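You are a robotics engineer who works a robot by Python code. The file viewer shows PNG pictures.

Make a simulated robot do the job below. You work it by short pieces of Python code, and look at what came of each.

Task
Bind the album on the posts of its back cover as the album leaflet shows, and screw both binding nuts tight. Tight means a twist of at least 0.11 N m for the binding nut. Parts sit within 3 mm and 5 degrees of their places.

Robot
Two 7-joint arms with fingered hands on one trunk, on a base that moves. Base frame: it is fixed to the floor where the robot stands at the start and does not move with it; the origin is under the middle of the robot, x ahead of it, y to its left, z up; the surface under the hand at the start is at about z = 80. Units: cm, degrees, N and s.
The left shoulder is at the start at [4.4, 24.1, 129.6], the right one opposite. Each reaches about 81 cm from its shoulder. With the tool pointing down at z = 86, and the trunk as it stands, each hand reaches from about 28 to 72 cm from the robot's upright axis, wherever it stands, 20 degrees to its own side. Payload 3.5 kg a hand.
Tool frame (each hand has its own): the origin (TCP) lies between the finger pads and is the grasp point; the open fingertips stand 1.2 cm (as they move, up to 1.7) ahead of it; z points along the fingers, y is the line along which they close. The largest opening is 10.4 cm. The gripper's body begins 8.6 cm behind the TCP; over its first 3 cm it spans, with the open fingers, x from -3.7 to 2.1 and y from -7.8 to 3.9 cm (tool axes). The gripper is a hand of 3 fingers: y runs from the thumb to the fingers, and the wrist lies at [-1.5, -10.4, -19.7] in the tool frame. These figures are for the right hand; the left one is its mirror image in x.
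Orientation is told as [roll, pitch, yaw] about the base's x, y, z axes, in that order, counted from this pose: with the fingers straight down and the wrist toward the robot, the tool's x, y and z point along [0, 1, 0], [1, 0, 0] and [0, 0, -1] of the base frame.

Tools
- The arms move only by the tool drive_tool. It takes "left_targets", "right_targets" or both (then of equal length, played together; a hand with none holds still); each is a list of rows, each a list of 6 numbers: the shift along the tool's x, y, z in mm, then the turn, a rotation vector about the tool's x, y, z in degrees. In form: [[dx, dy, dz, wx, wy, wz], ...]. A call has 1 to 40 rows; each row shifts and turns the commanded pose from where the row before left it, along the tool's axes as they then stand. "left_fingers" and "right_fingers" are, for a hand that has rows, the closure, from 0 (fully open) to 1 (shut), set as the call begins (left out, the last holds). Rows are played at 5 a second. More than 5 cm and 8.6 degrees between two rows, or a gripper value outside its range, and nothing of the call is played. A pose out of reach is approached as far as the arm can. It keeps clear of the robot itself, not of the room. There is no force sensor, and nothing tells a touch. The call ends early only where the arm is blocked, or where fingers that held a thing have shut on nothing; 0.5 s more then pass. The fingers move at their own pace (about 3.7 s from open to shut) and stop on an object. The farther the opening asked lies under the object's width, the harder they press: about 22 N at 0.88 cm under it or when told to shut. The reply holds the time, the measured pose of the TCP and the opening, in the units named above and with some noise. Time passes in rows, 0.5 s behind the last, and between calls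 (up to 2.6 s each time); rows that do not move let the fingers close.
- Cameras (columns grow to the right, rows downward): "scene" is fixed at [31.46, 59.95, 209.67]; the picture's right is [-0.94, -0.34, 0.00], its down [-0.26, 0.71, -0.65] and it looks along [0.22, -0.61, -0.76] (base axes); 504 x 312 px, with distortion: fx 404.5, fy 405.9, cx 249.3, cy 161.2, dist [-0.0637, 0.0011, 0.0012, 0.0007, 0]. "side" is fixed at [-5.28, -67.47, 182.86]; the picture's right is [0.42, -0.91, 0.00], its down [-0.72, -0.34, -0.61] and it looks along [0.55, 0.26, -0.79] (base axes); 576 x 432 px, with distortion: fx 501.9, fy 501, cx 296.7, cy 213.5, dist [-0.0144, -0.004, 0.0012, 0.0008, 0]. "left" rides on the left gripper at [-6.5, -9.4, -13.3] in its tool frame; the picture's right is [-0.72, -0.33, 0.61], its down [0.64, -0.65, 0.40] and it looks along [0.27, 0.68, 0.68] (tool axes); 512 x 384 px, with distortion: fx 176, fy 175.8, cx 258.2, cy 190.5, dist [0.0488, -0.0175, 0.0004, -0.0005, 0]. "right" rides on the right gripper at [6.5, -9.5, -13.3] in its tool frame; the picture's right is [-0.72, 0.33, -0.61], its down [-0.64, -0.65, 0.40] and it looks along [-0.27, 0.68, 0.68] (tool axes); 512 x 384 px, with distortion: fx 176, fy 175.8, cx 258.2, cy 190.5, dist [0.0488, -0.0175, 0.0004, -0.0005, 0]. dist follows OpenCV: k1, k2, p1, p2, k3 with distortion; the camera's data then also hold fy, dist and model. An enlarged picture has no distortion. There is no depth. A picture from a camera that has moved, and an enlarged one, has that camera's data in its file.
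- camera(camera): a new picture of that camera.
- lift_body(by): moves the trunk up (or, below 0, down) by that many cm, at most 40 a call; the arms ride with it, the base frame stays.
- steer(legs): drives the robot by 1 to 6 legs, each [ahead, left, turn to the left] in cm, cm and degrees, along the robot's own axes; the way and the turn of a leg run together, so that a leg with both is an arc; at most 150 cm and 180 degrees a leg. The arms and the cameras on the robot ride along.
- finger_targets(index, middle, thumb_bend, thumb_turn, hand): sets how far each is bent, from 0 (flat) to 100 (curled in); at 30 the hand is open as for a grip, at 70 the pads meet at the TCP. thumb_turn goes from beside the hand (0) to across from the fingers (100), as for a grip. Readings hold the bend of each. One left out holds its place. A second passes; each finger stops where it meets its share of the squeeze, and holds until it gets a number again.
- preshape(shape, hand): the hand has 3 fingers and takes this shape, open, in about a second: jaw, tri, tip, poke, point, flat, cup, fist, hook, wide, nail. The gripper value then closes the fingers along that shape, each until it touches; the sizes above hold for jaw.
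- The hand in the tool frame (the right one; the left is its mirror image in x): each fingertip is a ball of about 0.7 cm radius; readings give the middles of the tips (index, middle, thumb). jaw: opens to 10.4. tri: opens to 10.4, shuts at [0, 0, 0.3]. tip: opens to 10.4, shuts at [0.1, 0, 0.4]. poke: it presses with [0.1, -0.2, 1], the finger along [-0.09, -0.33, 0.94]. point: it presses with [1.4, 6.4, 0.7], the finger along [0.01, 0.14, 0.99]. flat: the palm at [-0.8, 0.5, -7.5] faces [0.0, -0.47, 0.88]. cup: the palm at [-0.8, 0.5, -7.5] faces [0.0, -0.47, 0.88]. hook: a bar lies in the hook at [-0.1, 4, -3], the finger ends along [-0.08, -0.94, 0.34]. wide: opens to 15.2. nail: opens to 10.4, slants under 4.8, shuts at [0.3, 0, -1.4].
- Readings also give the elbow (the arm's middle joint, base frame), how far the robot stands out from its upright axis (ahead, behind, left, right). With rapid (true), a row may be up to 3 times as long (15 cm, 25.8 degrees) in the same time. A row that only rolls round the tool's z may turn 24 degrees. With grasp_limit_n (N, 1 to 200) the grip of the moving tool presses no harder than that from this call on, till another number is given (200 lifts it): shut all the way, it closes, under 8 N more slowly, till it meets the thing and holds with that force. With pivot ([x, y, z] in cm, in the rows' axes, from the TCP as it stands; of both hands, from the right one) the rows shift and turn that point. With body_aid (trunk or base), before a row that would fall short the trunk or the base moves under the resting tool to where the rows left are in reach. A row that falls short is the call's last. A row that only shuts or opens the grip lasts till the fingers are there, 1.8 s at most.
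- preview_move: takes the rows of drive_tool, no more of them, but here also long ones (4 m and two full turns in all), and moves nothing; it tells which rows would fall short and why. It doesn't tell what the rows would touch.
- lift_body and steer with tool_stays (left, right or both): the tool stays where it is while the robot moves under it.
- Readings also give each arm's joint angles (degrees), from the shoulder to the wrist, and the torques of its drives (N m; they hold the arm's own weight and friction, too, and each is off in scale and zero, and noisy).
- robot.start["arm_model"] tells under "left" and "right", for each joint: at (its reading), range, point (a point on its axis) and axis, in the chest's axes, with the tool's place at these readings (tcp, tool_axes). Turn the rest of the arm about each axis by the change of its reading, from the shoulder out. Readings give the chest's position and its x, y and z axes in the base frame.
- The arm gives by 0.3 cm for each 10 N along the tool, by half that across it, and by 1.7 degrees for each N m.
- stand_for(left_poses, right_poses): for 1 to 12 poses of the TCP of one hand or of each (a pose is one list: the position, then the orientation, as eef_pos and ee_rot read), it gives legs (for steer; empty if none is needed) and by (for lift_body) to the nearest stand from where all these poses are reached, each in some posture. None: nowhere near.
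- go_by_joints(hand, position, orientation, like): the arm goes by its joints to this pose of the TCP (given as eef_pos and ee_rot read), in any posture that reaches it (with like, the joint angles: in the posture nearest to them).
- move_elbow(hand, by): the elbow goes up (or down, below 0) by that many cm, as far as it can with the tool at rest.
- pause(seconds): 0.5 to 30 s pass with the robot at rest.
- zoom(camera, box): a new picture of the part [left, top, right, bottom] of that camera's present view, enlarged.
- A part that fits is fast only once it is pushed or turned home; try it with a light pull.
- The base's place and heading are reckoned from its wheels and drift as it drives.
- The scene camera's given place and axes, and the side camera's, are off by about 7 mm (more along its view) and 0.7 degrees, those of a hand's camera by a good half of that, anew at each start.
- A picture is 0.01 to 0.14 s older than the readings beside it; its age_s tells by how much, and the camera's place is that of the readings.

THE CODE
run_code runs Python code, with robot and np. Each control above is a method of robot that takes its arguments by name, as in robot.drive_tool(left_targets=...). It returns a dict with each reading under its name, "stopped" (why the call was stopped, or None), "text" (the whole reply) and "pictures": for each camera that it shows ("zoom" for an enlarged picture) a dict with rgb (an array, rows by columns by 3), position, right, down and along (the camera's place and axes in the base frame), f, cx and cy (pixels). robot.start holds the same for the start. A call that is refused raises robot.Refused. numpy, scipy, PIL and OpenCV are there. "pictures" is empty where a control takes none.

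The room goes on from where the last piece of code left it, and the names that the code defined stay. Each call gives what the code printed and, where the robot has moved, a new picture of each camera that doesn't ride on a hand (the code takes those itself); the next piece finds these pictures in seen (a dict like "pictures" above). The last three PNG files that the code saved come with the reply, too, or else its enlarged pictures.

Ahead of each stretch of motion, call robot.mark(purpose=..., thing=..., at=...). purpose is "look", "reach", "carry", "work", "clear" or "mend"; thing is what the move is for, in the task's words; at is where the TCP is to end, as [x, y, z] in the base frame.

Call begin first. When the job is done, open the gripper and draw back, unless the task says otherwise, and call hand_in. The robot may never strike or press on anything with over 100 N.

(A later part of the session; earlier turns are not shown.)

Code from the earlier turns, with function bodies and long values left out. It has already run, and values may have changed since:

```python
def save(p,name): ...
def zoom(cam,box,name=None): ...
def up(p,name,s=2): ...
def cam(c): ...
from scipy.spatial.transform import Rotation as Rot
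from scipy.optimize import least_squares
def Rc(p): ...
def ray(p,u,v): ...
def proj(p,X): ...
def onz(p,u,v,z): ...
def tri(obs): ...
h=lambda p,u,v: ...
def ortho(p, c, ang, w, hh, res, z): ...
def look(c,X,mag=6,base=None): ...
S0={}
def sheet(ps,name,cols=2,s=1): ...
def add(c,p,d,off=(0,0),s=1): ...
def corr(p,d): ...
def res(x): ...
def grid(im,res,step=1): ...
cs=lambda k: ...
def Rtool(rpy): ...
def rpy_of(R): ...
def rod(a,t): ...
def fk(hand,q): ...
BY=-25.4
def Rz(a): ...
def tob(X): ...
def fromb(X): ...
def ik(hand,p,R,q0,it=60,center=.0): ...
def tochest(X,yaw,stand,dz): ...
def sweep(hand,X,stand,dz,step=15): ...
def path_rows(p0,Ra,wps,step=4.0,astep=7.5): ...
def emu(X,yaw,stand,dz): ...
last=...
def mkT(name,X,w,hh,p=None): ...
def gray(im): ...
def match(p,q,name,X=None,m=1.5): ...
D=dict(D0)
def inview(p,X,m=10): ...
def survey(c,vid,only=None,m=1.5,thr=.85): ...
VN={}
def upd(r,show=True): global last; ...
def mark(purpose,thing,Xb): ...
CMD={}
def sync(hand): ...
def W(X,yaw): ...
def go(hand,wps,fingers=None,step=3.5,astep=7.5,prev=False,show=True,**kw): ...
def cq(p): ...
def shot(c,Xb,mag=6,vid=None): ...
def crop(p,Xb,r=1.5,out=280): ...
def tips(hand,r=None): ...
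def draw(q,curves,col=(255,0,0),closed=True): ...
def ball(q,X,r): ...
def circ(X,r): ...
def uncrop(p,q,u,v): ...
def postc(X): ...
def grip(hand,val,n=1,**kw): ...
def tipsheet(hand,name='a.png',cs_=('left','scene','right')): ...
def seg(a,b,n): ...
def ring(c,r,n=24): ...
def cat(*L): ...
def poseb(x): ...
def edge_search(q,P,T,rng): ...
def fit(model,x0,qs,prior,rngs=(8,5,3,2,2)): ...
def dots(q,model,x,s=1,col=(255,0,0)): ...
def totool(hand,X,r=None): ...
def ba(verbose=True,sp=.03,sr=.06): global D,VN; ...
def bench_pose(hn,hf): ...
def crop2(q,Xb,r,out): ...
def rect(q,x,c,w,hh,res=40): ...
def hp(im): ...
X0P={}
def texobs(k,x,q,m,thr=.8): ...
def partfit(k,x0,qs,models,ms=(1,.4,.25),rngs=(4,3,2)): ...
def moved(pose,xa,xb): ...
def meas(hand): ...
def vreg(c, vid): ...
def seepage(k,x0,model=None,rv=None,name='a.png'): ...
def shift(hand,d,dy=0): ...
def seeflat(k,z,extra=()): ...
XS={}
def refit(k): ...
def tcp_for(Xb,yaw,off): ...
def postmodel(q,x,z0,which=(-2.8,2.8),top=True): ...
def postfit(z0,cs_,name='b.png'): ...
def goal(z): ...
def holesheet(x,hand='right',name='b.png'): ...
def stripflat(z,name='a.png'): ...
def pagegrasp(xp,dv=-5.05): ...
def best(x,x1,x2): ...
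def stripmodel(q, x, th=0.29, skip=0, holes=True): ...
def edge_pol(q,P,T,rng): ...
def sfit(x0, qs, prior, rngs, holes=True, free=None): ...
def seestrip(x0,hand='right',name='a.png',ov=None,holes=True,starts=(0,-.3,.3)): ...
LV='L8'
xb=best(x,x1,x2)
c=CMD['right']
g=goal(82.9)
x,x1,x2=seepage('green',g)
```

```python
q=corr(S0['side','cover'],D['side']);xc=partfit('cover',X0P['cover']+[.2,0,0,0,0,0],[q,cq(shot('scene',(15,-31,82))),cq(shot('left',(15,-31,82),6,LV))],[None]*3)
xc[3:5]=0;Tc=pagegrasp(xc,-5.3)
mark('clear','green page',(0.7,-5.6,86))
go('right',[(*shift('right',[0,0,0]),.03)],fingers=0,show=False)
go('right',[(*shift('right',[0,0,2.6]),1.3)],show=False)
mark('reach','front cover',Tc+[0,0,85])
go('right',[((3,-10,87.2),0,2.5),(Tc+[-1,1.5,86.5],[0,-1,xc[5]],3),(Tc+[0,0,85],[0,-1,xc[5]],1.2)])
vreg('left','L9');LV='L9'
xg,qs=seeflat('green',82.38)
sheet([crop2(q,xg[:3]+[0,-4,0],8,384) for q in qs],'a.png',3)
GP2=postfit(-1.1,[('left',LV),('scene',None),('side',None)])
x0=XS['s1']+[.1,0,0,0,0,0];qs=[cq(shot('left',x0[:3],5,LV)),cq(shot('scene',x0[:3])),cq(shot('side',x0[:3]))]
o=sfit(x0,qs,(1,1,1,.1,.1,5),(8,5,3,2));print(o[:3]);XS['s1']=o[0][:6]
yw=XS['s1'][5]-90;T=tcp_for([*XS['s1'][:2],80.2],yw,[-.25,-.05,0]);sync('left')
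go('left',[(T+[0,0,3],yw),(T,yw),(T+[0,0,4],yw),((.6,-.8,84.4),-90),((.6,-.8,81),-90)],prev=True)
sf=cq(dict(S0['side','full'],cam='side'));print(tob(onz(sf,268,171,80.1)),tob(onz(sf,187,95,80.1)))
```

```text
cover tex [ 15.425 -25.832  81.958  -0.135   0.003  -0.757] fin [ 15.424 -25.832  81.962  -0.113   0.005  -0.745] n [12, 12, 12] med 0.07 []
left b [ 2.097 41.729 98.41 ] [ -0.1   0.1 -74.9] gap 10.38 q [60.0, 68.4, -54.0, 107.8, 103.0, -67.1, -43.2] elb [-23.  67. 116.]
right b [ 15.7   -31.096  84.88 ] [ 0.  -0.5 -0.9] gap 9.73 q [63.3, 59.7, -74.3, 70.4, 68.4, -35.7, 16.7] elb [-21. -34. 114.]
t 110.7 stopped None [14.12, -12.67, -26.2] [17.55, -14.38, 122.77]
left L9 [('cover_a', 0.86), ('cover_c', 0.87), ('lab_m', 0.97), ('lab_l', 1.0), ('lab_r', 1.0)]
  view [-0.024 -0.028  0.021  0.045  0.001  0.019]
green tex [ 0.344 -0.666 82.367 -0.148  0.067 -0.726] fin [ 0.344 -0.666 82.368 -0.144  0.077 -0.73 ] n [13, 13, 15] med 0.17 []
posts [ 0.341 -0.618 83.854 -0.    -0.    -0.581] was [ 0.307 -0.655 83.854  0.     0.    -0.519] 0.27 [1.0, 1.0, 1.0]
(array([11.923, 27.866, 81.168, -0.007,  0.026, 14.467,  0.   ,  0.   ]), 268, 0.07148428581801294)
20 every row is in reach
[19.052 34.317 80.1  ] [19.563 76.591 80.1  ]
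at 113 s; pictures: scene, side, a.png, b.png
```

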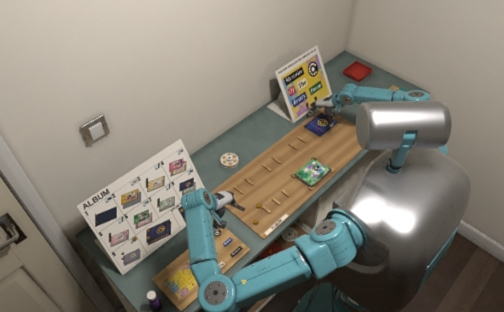

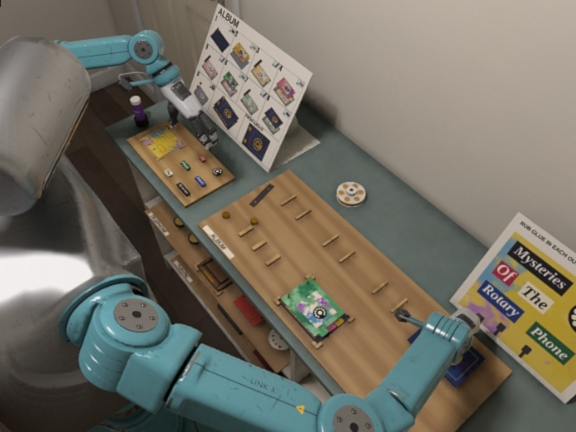

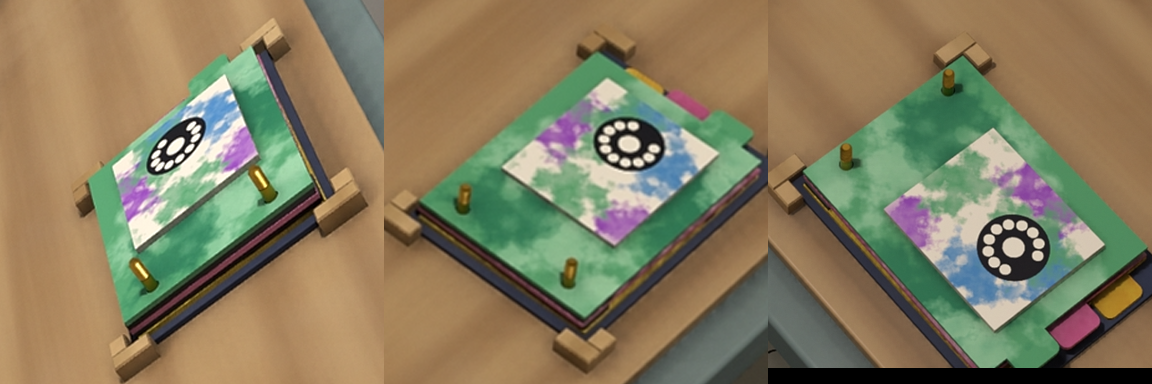

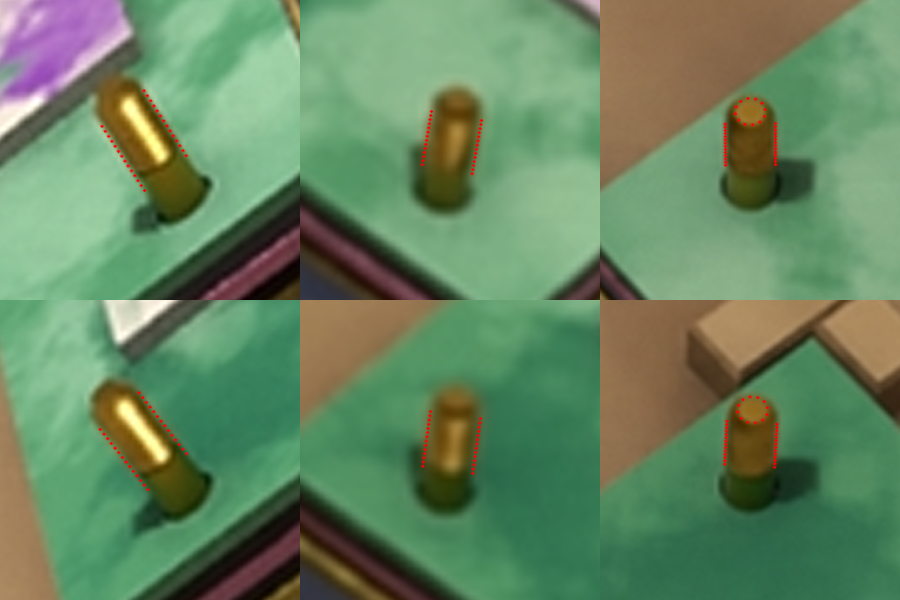

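```python
GP=GP2.copy()
NP={}
for k,X in dict(n1=(0.45,28.1,81.6),n2=(4.8,21.95,81.6)).items():
    NP[k]=[crop(shot(c,X,6,v),X,2,380) for c,v in(('left',LV),('scene',None),('side',None))]
sheet(NP['n1']+NP['n2'],'b.png',3)
mark('reach','spacer strip',T)
r=upd(robot.preshape(shape='nail',hand='left'),False);sync('left')
go('left',[(T+[-1,1.2,5.5],yw,1.8),(T+[0,0,2.7],yw,1.2)],fingers=.72,grasp_limit_n=200)
print(T,last['left_fingertips'],last['left_bend'],tob(tips('left')))
q=cq(shot('left',XS['s1'][:3],3));o=sfit(XS['s1'],[q],[1,1,.3,.1,.1,3],(14,10,8,5,3,2));xr=o[0][:6];print(o[:3])
sheet([dots(q,stripmodel(q,xr),xr),cam('left')],'a.png')
```

```text
left b [12.201 28.051 82.66 ] [  0.    0.3 -75.4] gap 2.97 q [58.1, 31.1, -63.2, 71.3, 85.5, -57.6, -49.9] elb [-13.  52. 107.]
right b [ 15.723 -31.052  85.05 ] [-0.1 -0.5 -0.9] gap 9.73 q [63.3, 59.8, -74.3, 70.6, 68.1, -35.7, 17.0] elb [-21. -34. 114.]
t 120.2 stopped None [14.12, -12.67, -26.2] [17.54, -14.37, 122.77]
[12.177 27.88  80.2  ] [[-0.23, 2.17, -1.39], [0.94, -0.4, -4.7], [-0.22, -2.3, -1.49]] [70.0, 93.0, 50.0, 100.0] [[12.528 25.886 84.039]
 [13.016 28.651 87.362]
 [11.411 30.214 84.162]]
(array([11.87 , 27.974, 81.112, -0.008,  0.026, 14.414,  0.   ,  0.   ]), 62, 0.028374488540143926)
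at 120 s; pictures: scene, side, b.png, a.png
```

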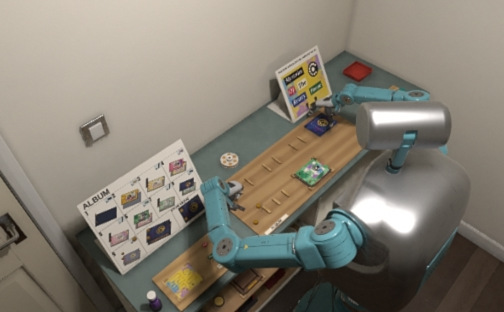

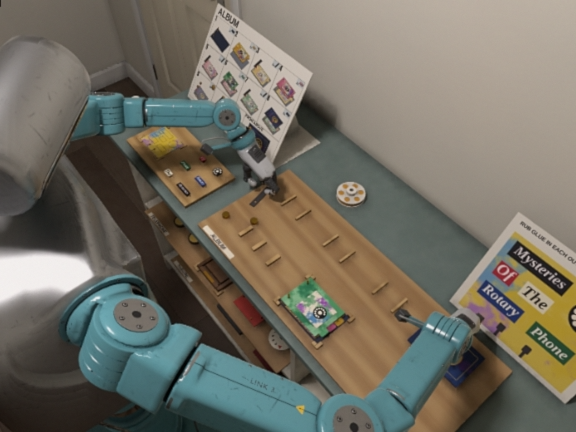

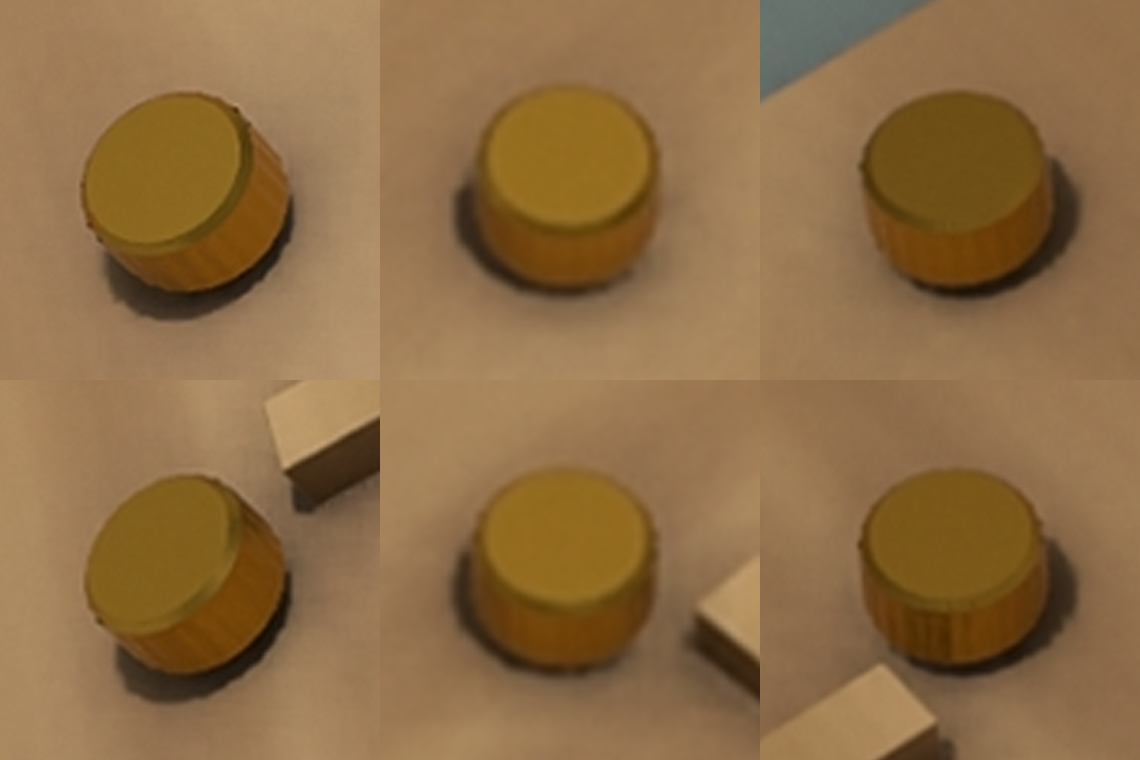

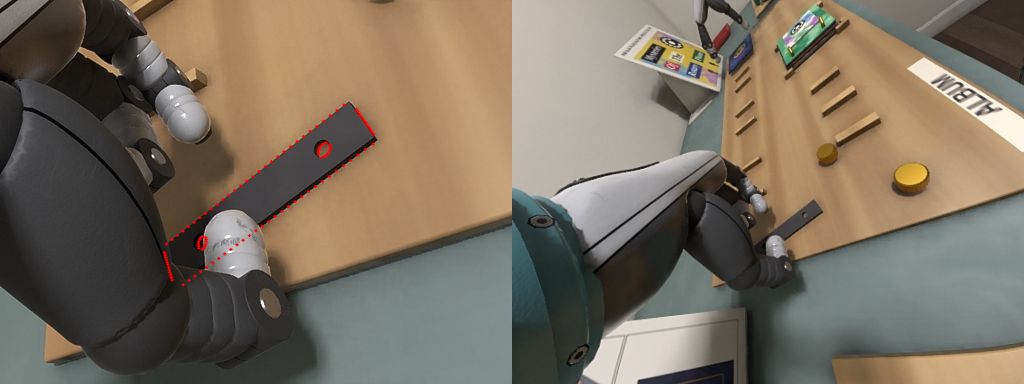

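```python
Tm=tcp_for([*xr[:2],xr[2]-.97],yw,[-.25,-.1,0]);d=Tm-tob(last['left_eef_pos']);print(d)
go('left',[(*shift('left',d+[0,0,1]),1.1),(*shift('left',d),.35)])
print(Tm,tob(tips('left')),last['left_fingertips'])
q=cq(shot('left',XS['s1'][:3],3));o=sfit(XS['s1'],[q],[1,1,.3,.1,.1,3],(14,10,8,5,3,2));print(o[:3])
tipsheet('left',cs_=('scene','side','left'))
```

```text
[-0.064 -0.111 -2.518]
left b [12.058 28.049 79.96 ] [  0.    0.3 -75.4] gap 2.97 q [56.3, 29.2, -63.0, 66.9, 85.8, -55.8, -53.9] elb [-13.  51. 106.]
right b [ 15.723 -31.052  85.05 ] [-0.1 -0.5 -0.9] gap 9.73 q [63.3, 59.8, -74.3, 70.6, 68.1, -35.7, 17.0] elb [-21. -34. 114.]
t 123.8 stopped None [14.12, -12.67, -26.2] [17.54, -14.37, 122.77]
[12.137 27.94  80.142] [[12.384 25.884 81.339]
 [12.873 28.649 84.662]
 [11.267 30.212 81.462]] [[-0.23, 2.17, -1.39], [0.94, -0.4, -4.7], [-0.22, -2.3, -1.49]]
(array([11.818, 27.951, 81.16 , -0.011,  0.026, 14.422,  0.   ,  0.   ]), 55, 0.054995950664334756)
at 125 s; pictures: scene, side, a.png
```

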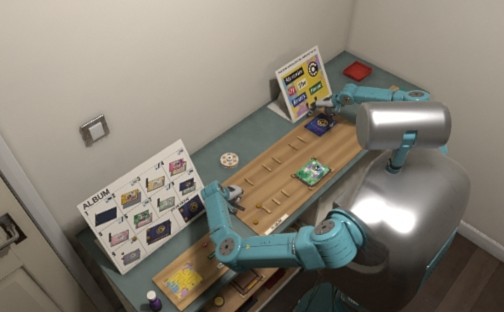

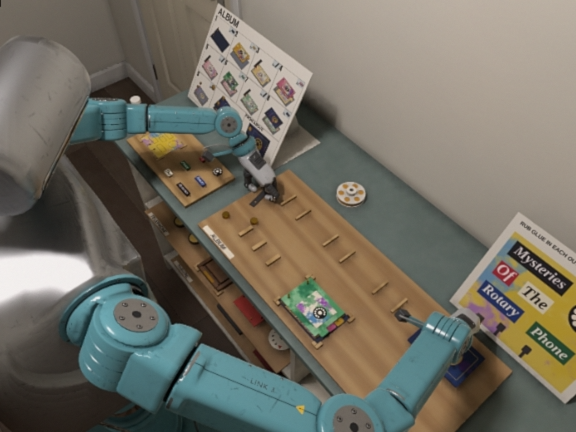

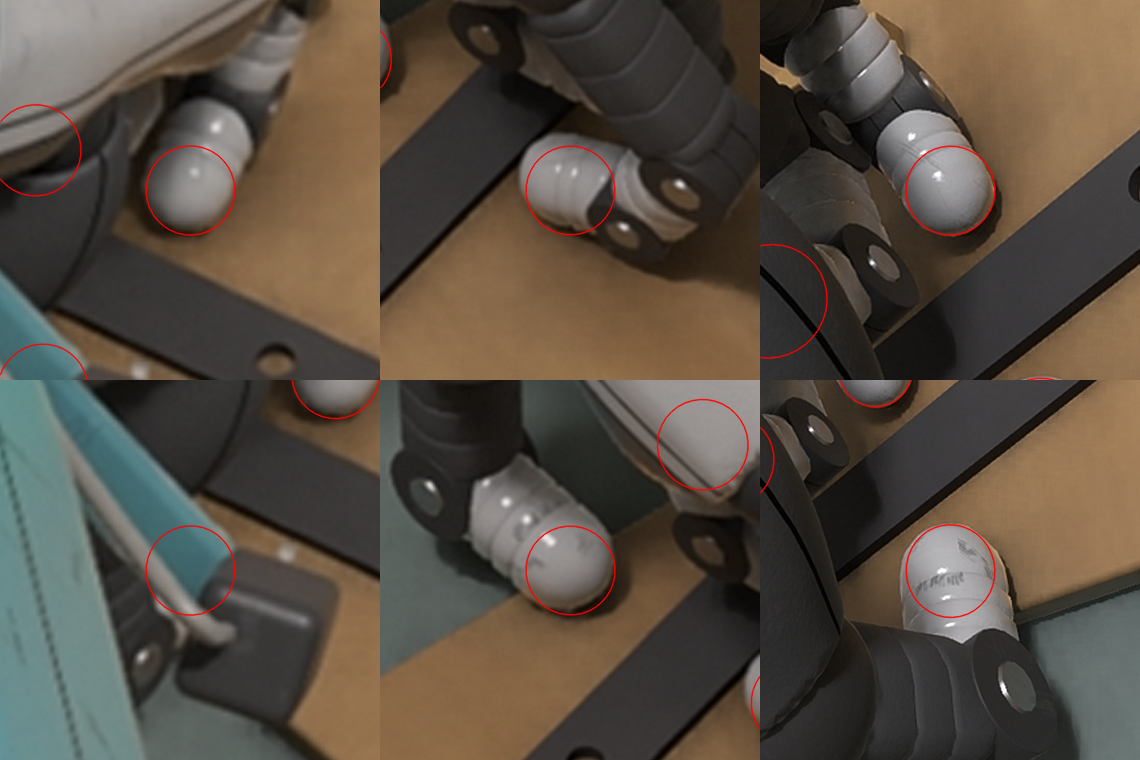

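```python
def seestripL(x0,name='a.png',holes=True,starts=(0,-.3,.3),reg=None):
    x0=np.array(x0,float);q=cq(shot('left',x0[:3],3.5,reg))
    qs=[q,cq(shot('scene',x0[:3])),cq(shot('side',x0[:3]))]
    out=max([sfit(x0+[0,0,dz,0,0,0],qs,(1,1,1,4,5,5),(12,8,5,3,2,2),holes,None if reg else 0) for dz in starts],key=lambda o:o[1])
    x,n,e,qq,ms=out;print('all',x,n,round(e,2))
    sheet([dots(qq[0],ms[0],x)]+[dots(crop2(q,x[:3]-[0,0,.5],6,512),m,x) for q,m in zip(qs[1:],ms[1:])]+[cam('left')],name)
    return x[:6]
grip('left',1,grasp_limit_n=5)
if last['left_finger_gap']>.5:
    mark('carry','spacer strip',(0.6,-.8,82))
    go('left',[(*shift('left',[0,0,4]),.8)])
    print(last['left_fingertips'])
    x=seestripL(XS['s1']+[0,0,4.1,0,0,0])
else: tipsheet('left',cs_=('scene','side','left'))
```

```text
left b [12.03  28.224 80.29 ] [  0.    0.3 -75.4] gap 0.96 q [56.4, 29.2, -62.9, 66.8, 85.8, -55.9, -53.9] elb [-13.  51. 106.]
right b [ 15.71  -31.047  85.05 ] [-0.1 -0.5 -0.9] gap 9.73 q [63.3, 59.8, -74.3, 70.6, 68.1, -35.7, 17.0] elb [-21. -34. 114.]
t 128.2 stopped None [14.12, -12.66, -26.2] [17.52, -14.36, 122.77]
[[-0.26, 1.1, -1.32], [0.87, -0.34, -5.07], [-0.32, -1.53, -1.46]] [74.0, 96.0, 50.0, 100.0]
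left b [12.079 28.192 84.07 ] [  0.1   0.3 -75.4] gap 0.96 q [59.7, 32.6, -64.0, 73.7, 86.1, -58.1, -47.9] elb [-13.  53. 108.]
right b [ 15.718 -31.065  85.05 ] [-0.1 -0.5 -0.9] gap 9.73 q [63.4, 59.8, -74.3, 70.7, 68.0, -35.7, 17.1] elb [-21. -34. 114.]
t 129.7 stopped None [14.12, -12.67, -26.2] [17.55, -14.37, 122.72]
[[-0.26, 1.1, -1.32], [0.87, -0.26, -5.64], [-0.28, -1.54, -1.46]]
all [11.739 28.337 85.042 -1.088 -1.952 13.878  1.388  1.64 ] 145 0.07
at 131 s; pictures: scene, side, a.png
```

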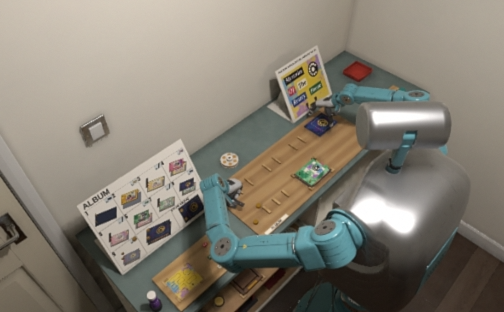

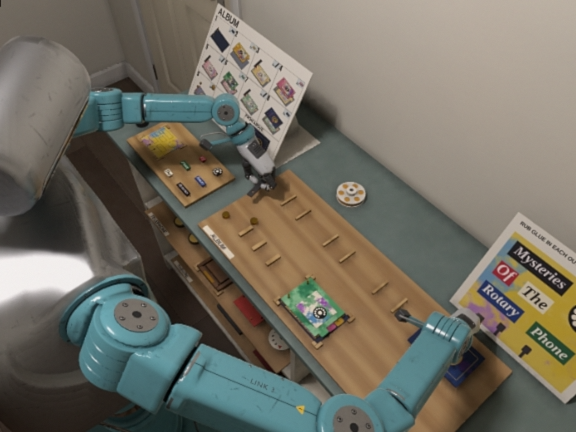

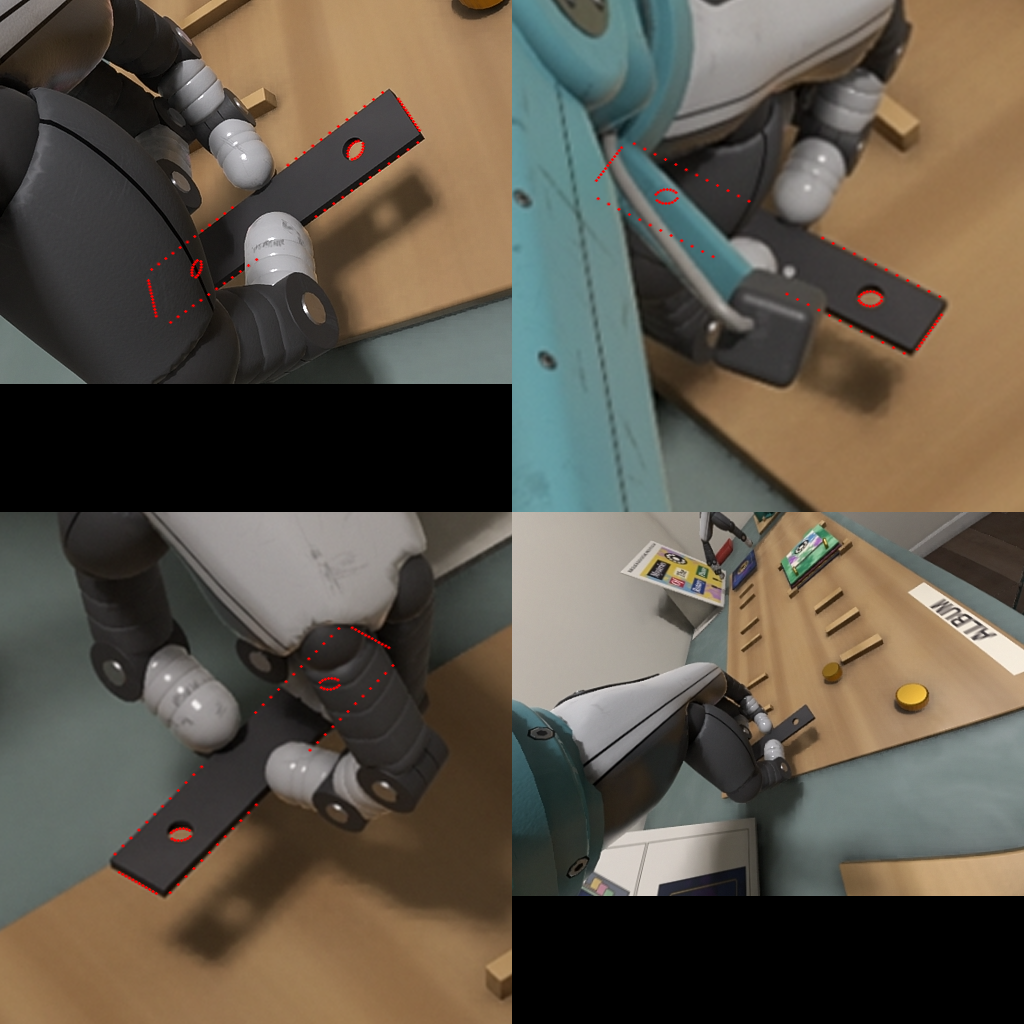

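```python
def texreg(c,vid,k,xp,mag=2.5):
    VN.pop(vid,None);p=shot(c,xp[:3]+[-1,-4.5,0],mag,vid);t,R=poseb(xp);d=np.zeros(6)
    for m in(.7,.3):
        ob=texobs(k,xp,corr(p,D[c]+d),m)
        if not ob: print('no marks');break
        P=np.array([o[0] for o in ob])@R.T+t;U=np.array([o[1] for o in ob])
        s=least_squares(lambda d:np.r_[(proj(corr(p,D[c]+d),P)-U).ravel()/.4,d/[.07,.07,.07,.1,.1,.1]],d,loss='soft_l1');d=s.x
    VN[vid]=d;print('reg',len(ob),d)
c=meas('left');g=goal(84.8);g1=goal(85.6)+[.6,1.5,0,0,0,1]
wp=[(*moved(c,x,g1),2.8),(*moved(c,x,goal(85.2)),1),(*moved(c,x,g),.25)]
go('left',wp,prev=True)
go('left',wp)
x=seestripL(g,name='b.png');texreg('left','La','green',xg);x=seestripL(x,reg='La',starts=(0,));print(g)
```

```text
15 every row is in reach
left b [ 0.582 -0.448 83.42 ] [ -1.7   1.7 -89.7] gap 0.95 q [65.7, -3.1, -83.3, 65.4, 75.4, -52.6, -26.5] elb [-10.  34. 107.]
right b [ 15.723 -31.052  85.04 ] [ 0.  -0.5 -0.9] gap 9.73 q [63.4, 59.9, -74.3, 70.8, 68.0, -35.8, 17.1] elb [-21. -34. 113.]
t 136.6 stopped None [14.12, -12.67, -26.2] [17.55, -14.39, 122.73]
all [ 0.17  -0.564 85.101  2.075  0.75  -2.759  0.254  1.233] 57 0.3
reg 6 [-0.127 -0.013 -0.001  0.004 -0.054 -0.009]
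all [ 0.049 -0.744 84.97  -0.001  4.919 -2.712  0.     0.   ] 44 0.31
[ 0.341 -0.618 84.8    0.     0.    -0.581]
at 140 s; pictures: scene, side, b.png, a.png
```

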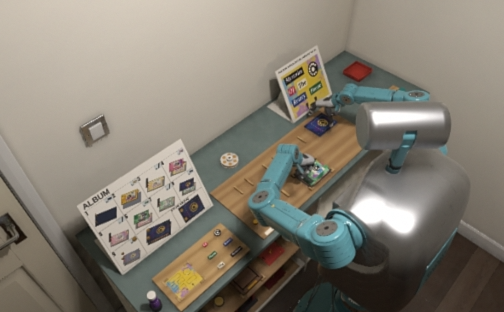

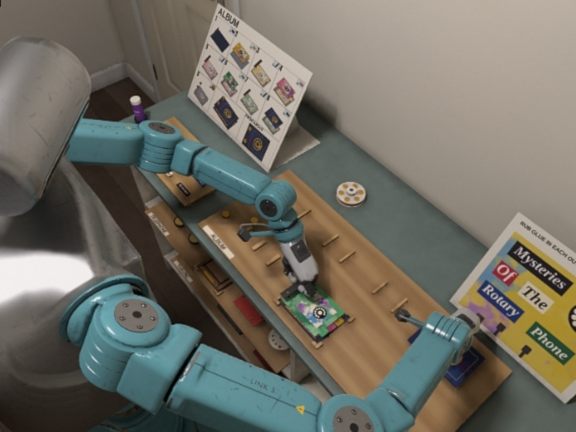

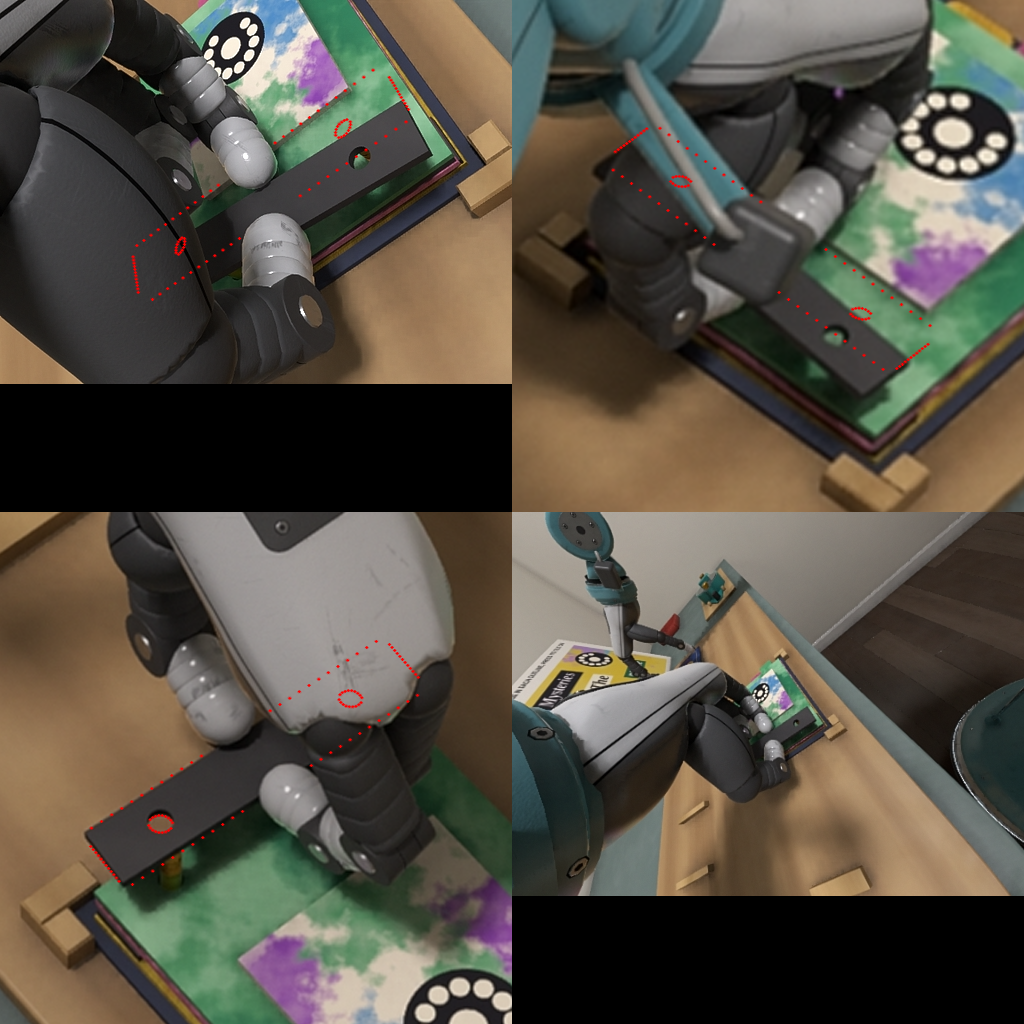

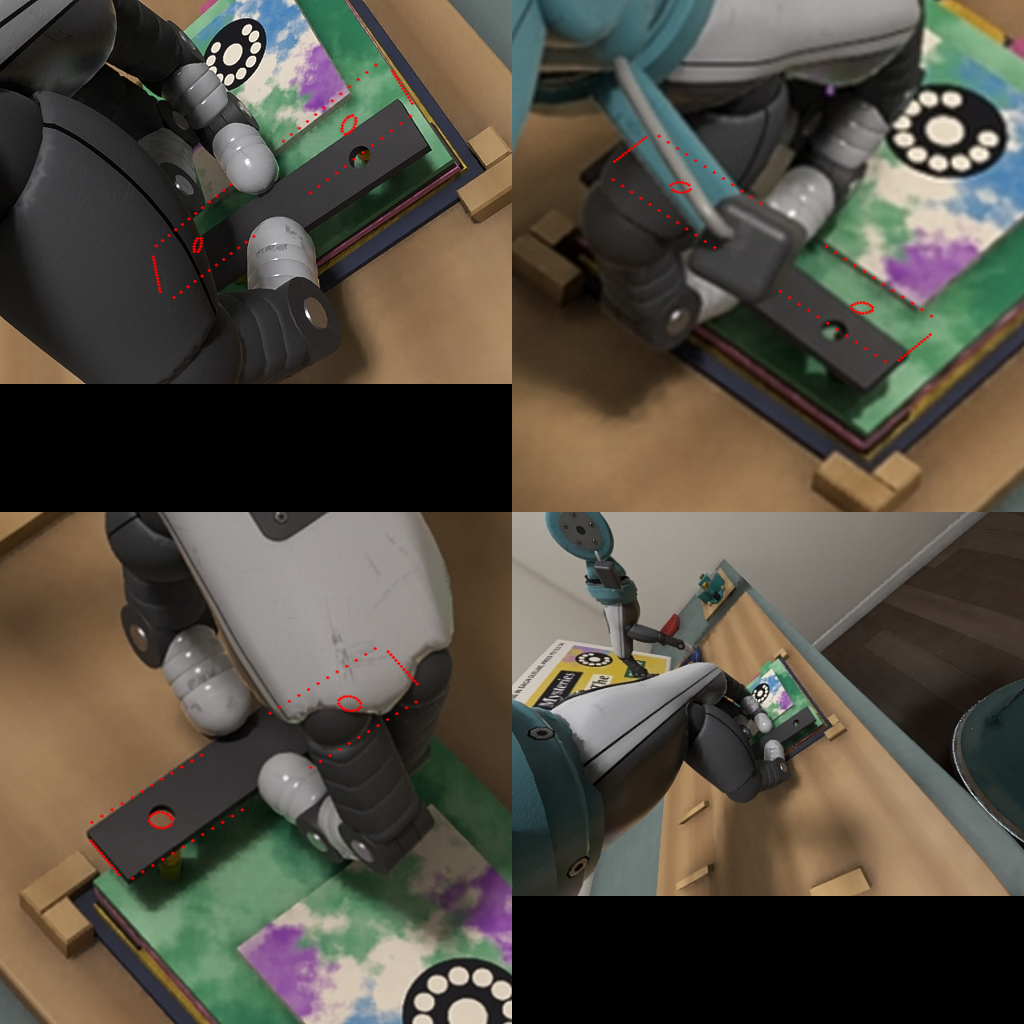

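```python
def carried(xa,pa,pb):
    t,R=poseb(xa);M=pb[1]@pa[1].T
    return np.r_[tob(M@(t-pa[0])+pb[0]),Rot.from_matrix(Rz(-BY)@M@R).as_euler('xyz',degrees=True)]
x0=carried(np.array([11.739,28.337,85.042,-1.088,-1.952,13.878]),c,meas('left'));print(x0,tob(CMD['left'][0]))
x=seestripL(x0,reg='La',starts=(0,-.2,.2),holes=False);print(g)
x_=seestripL(x,starts=(0,),holes=False,name='b.png')
```

```text
[ 0.319 -0.247 84.406  0.289 -0.135 -0.416] [ 0.6   -0.824 83.814]
all [ 0.415 -0.281 84.357 -1.331 -2.15  -1.781  0.     0.   ] 88 0.11
[ 0.341 -0.618 84.8    0.     0.    -0.581]
all [ 0.405 -0.282 84.375 -1.902 -2.224 -1.749  5.487  1.304] 88 0.06
at 144 s; pictures: a.png, b.png
```

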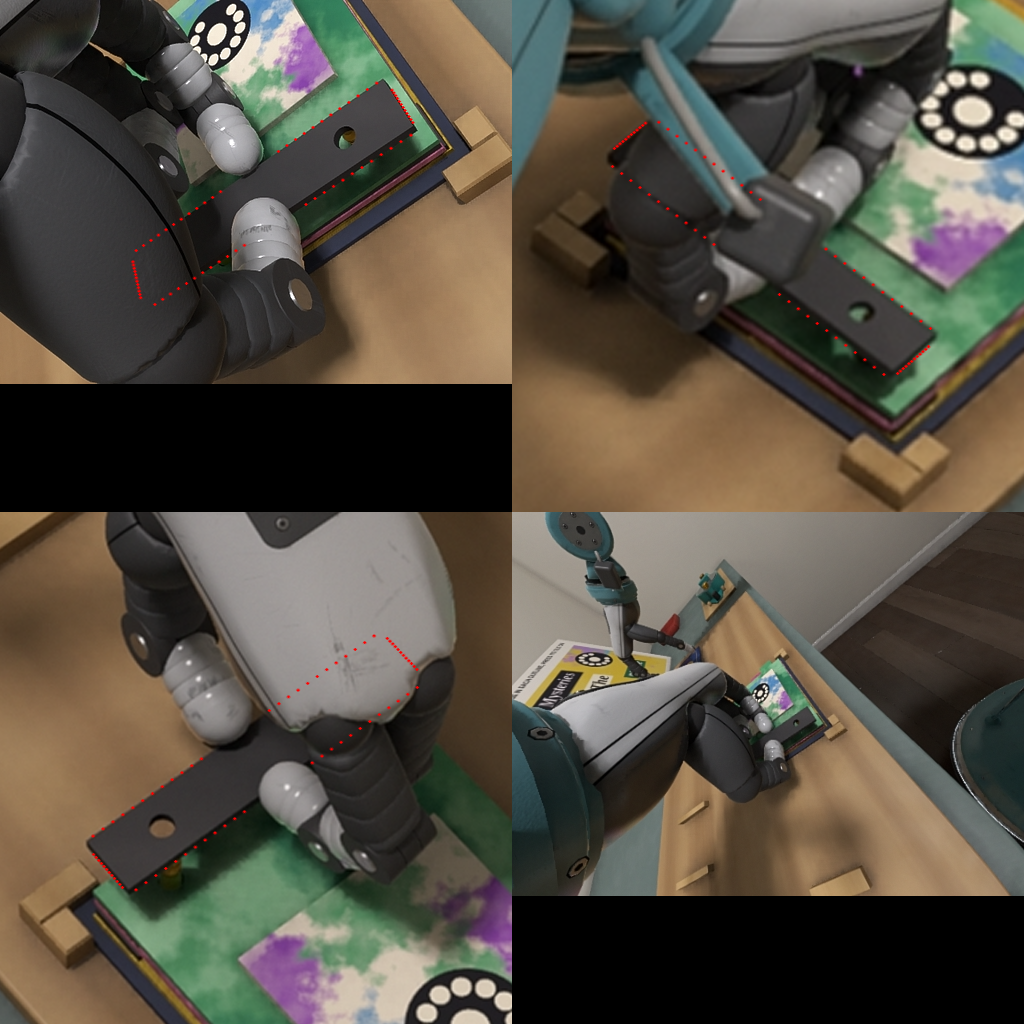

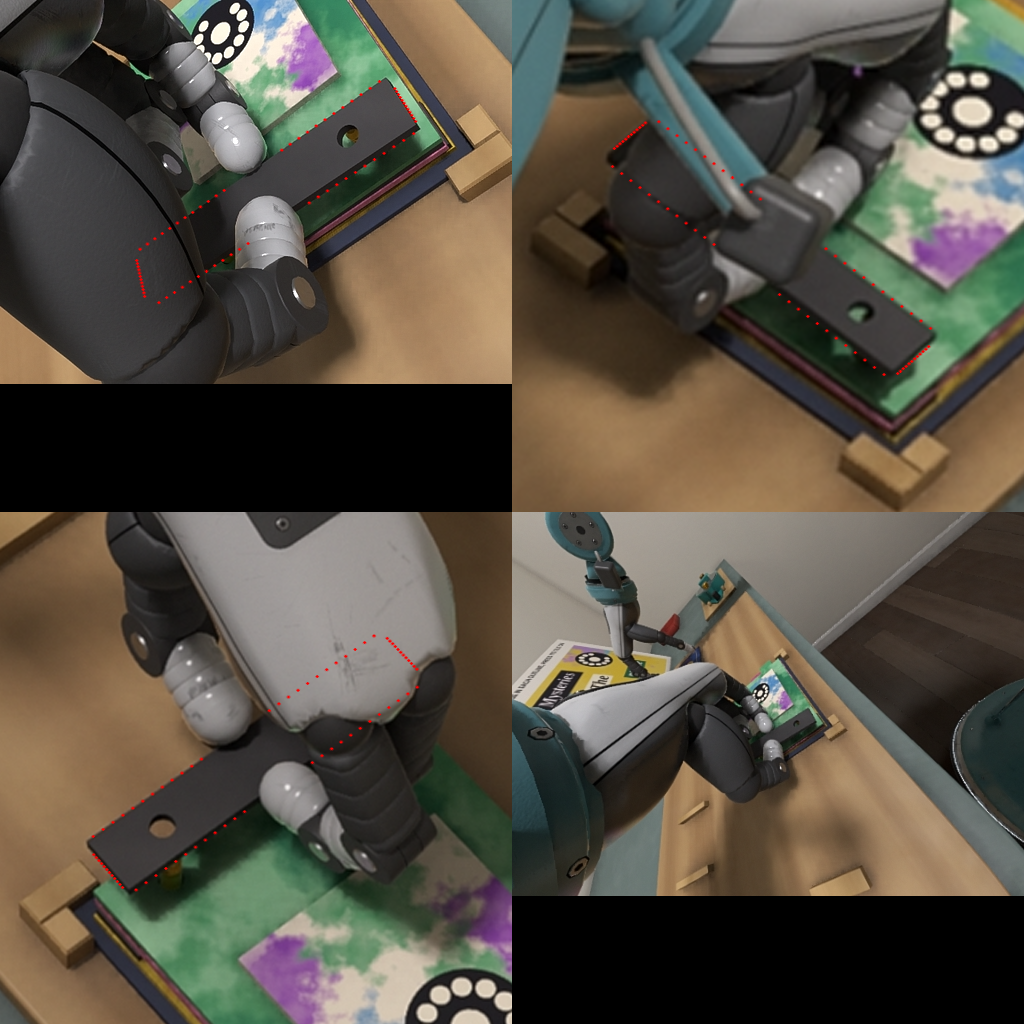

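```python
xb=(x+x_)/2;xb[3]=-.7;g=goal(84.3);m0=meas('left')
go('left',[(*moved(CMD['left'],xb,g),.2)])
x=seestripL(carried(xb,m0,meas('left')),starts=(0,-.2,.2),holes=False);print(g);holesheet(x,'left')
```

```text
left b [ 0.436 -0.816 83.23 ] [ -3.9   2.4 -88.7] gap 0.83 q [65.7, -4.5, -82.7, 62.7, 76.9, -53.8, -26.7] elb [-10.  34. 108.]
right b [ 15.718 -31.065  85.04 ] [-0.1 -0.5 -0.9] gap 9.73 q [63.4, 59.9, -74.3, 70.8, 68.0, -35.8, 17.1] elb [-21. -34. 113.]
t 146.9 stopped None [14.12, -12.67, -26.2] [17.54, -14.39, 122.73]
all [ 0.257 -0.559 84.238  0.879 -0.129 -0.888  2.919  0.141] 84 0.07
[ 0.341 -0.618 84.3    0.     0.    -0.581]
at 149 s; pictures: scene, side, a.png, b.png
```

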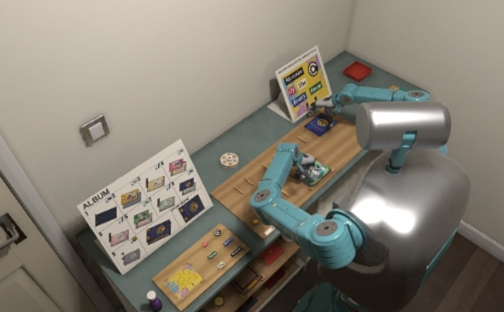

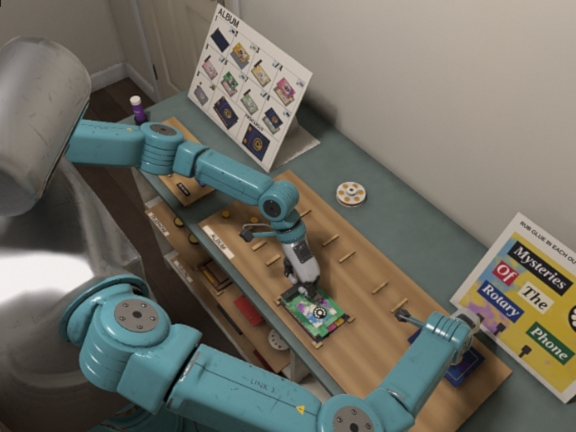

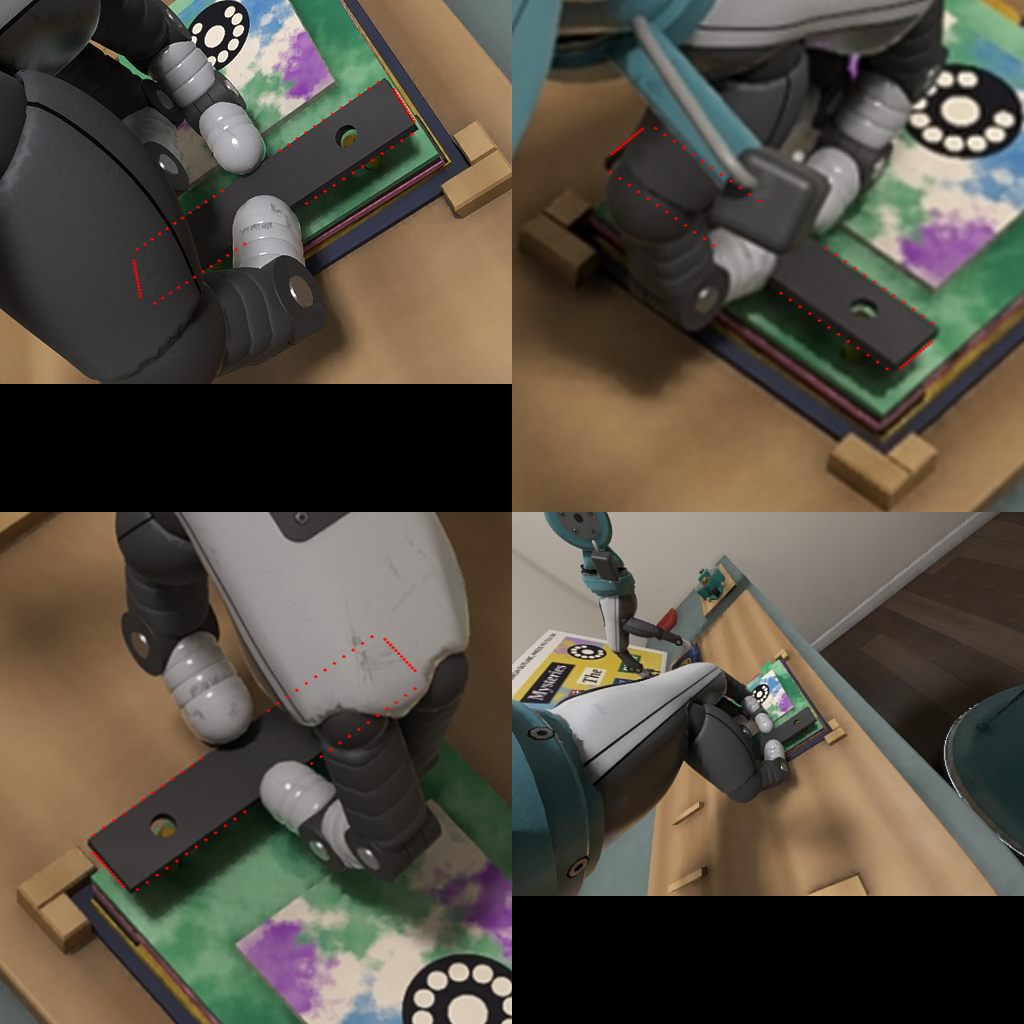

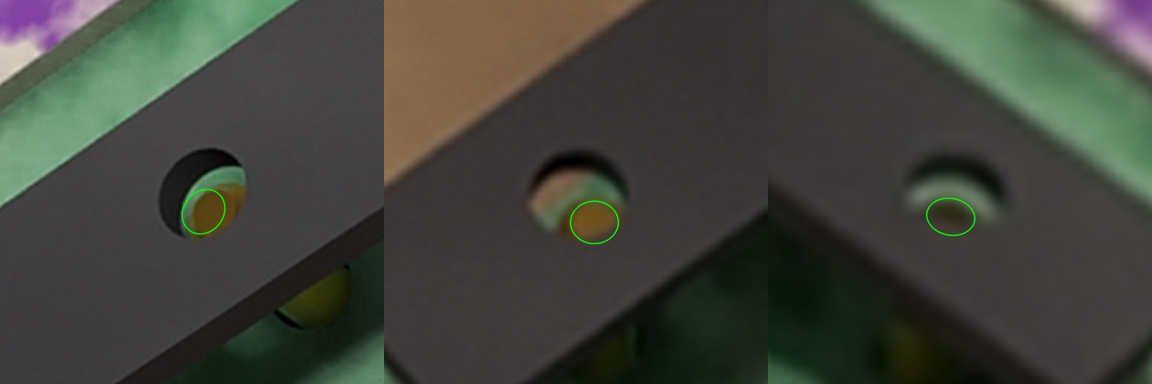

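```python
m0=meas('left');xb=x.copy()
go('left',[(*shift('left',[.085,-.07,0],.25),.5),(*shift('left',[.09,-.08,-.45],.25),.15)])
x=seestripL(carried(xb,m0,meas('left')),starts=(0,-.2,.2),holes=False);print(g);holesheet(x,'left')
```

```text
left b [ 0.644 -0.928 82.77 ] [ -3.8   2.3 -88.8] gap 0.83 q [65.2, -5.0, -82.7, 61.5, 76.9, -53.4, -27.6] elb [-10.  33. 107.]
right b [ 15.723 -31.052  85.04 ] [-0.1 -0.5 -0.9] gap 9.73 q [63.4, 59.9, -74.3, 70.8, 68.0, -35.8, 17.1] elb [-21. -34. 113.]
t 152.1 stopped None [14.12, -12.67, -26.2] [17.55, -14.38, 122.73]
all [ 0.325 -0.662 83.757  1.227 -0.729 -0.855 -0.374  3.857] 83 0.09
[ 0.341 -0.618 84.3    0.     0.    -0.581]
at 154 s; pictures: scene, side, a.png, b.png
```

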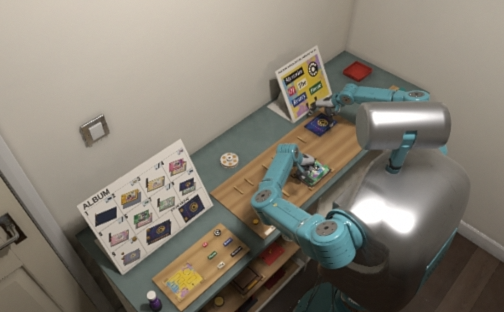

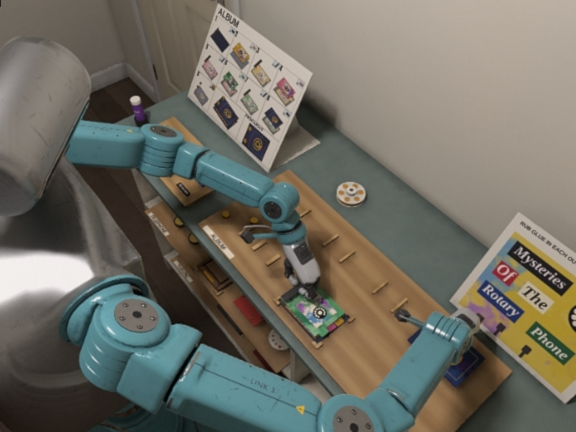

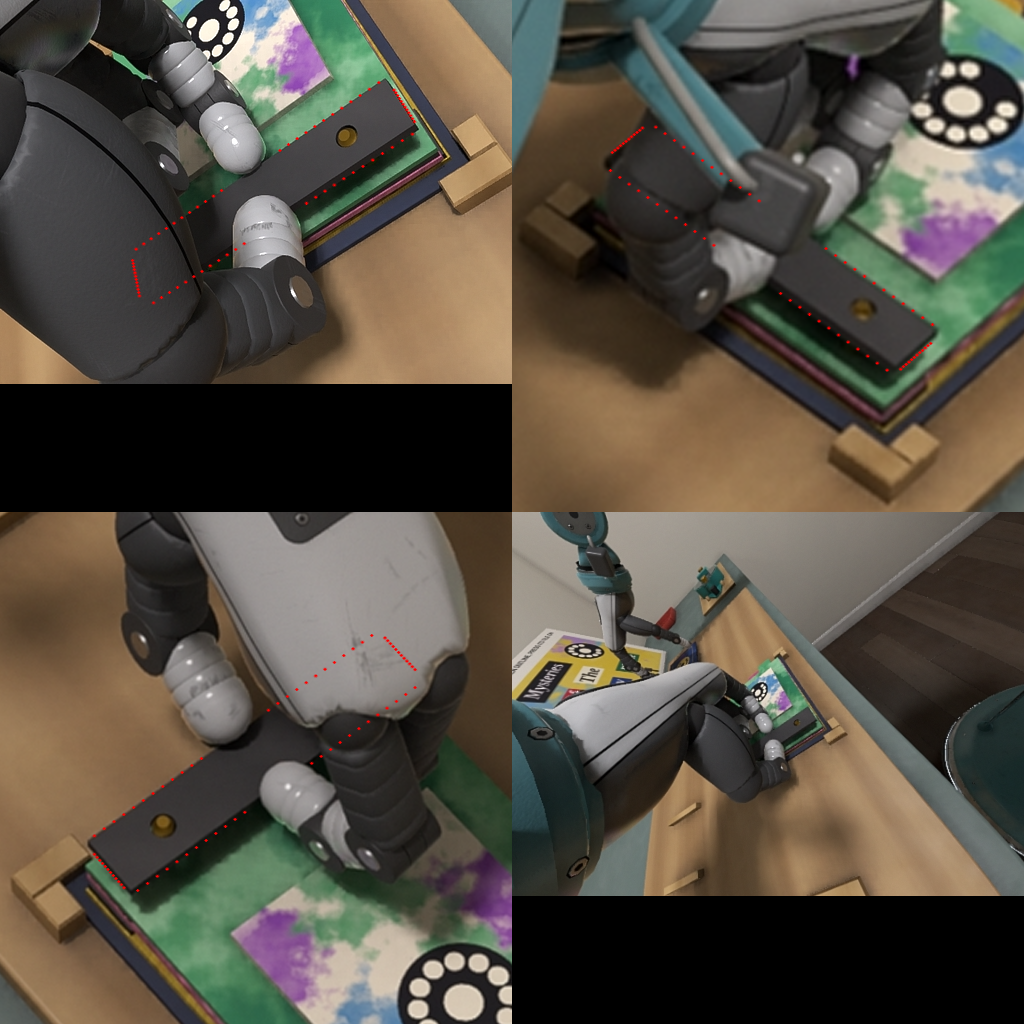

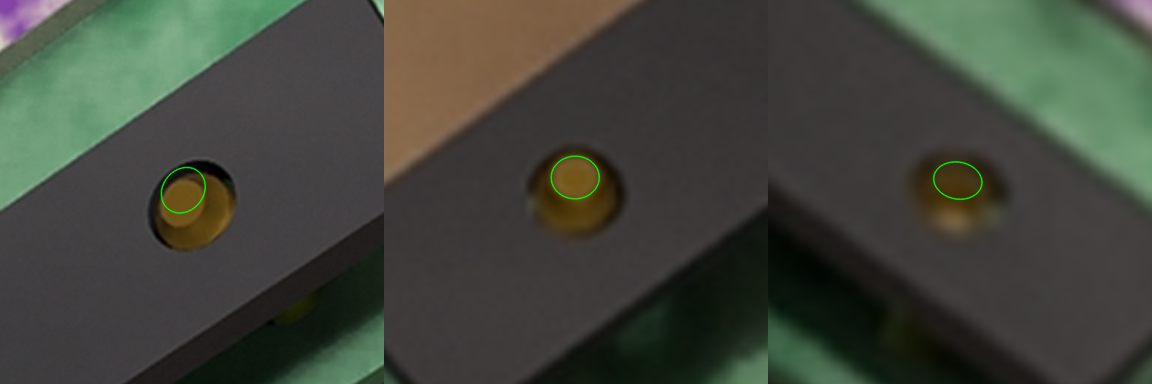

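```python
m0=meas('left');xb=x.copy()
go('left',[(*shift('left',[0,.02,-.7]),.2)],show=False)
x=seestripL(carried(xb,m0,meas('left')),starts=(0,-.2,.2),holes=False,name='b.png')
if x[2]<83.3 and abs(x[4])<6:
    mark('clear','spacer strip',(2,46,98))
    upd(robot.drive_tool(left_targets=[[0]*6],left_fingers=.77),False);print(last['left_finger_gap'],last['left_fingertips'])
    go('left',[(*shift('left',[0,0,1.2]),.6),(*shift('left',[0,0,3.6]),1.5),((1,10,90),-86,3.5),((2,46,98),-75,4.5)])
    vreg('left','L10');LV='L10'
    qs=stripflat(82.66);o=sfit(goal(82.66),qs[:3],(1,1,1,3,5,5),(4,3,2),False);print(o[:3])
```

```text
all [ 0.441 -0.802 82.864 -0.061 -0.095 -1.482 -2.863 -2.557] 52 0.11
2.32 [[-0.32, 1.85, -1.26], [0.88, -0.47, -4.8], [-0.28, -2.01, -1.48]]
left b [ 1.854 46.462 97.92 ] [  0.    0.  -75.3] gap 2.32 q [69.3, 74.9, -67.0, 103.1, 112.0, -64.6, -54.7] elb [-25.  67. 119.]
right b [ 15.718 -31.065  85.03 ] [ 0.  -0.5 -0.9] gap 9.73 q [63.3, 59.8, -74.3, 70.6, 68.1, -35.7, 17.0] elb [-21. -34. 114.]
t 164.7 stopped None [14.12, -12.67, -26.2] [17.49, -14.47, 122.79]
left L10 [('cover_a', 0.86), ('lab_m', 0.96), ('lab_l', 1.0), ('lab_r', 1.0)]
  view [ 0.01   0.001 -0.007 -0.045 -0.012 -0.044]
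(array([ 0.362, -0.684, 82.768, -0.761, -0.038, -0.536,  0.   ,  0.   ]), 93, 0.10462808049271895)
at 165 s; pictures: scene, side, b.png, a.png
```

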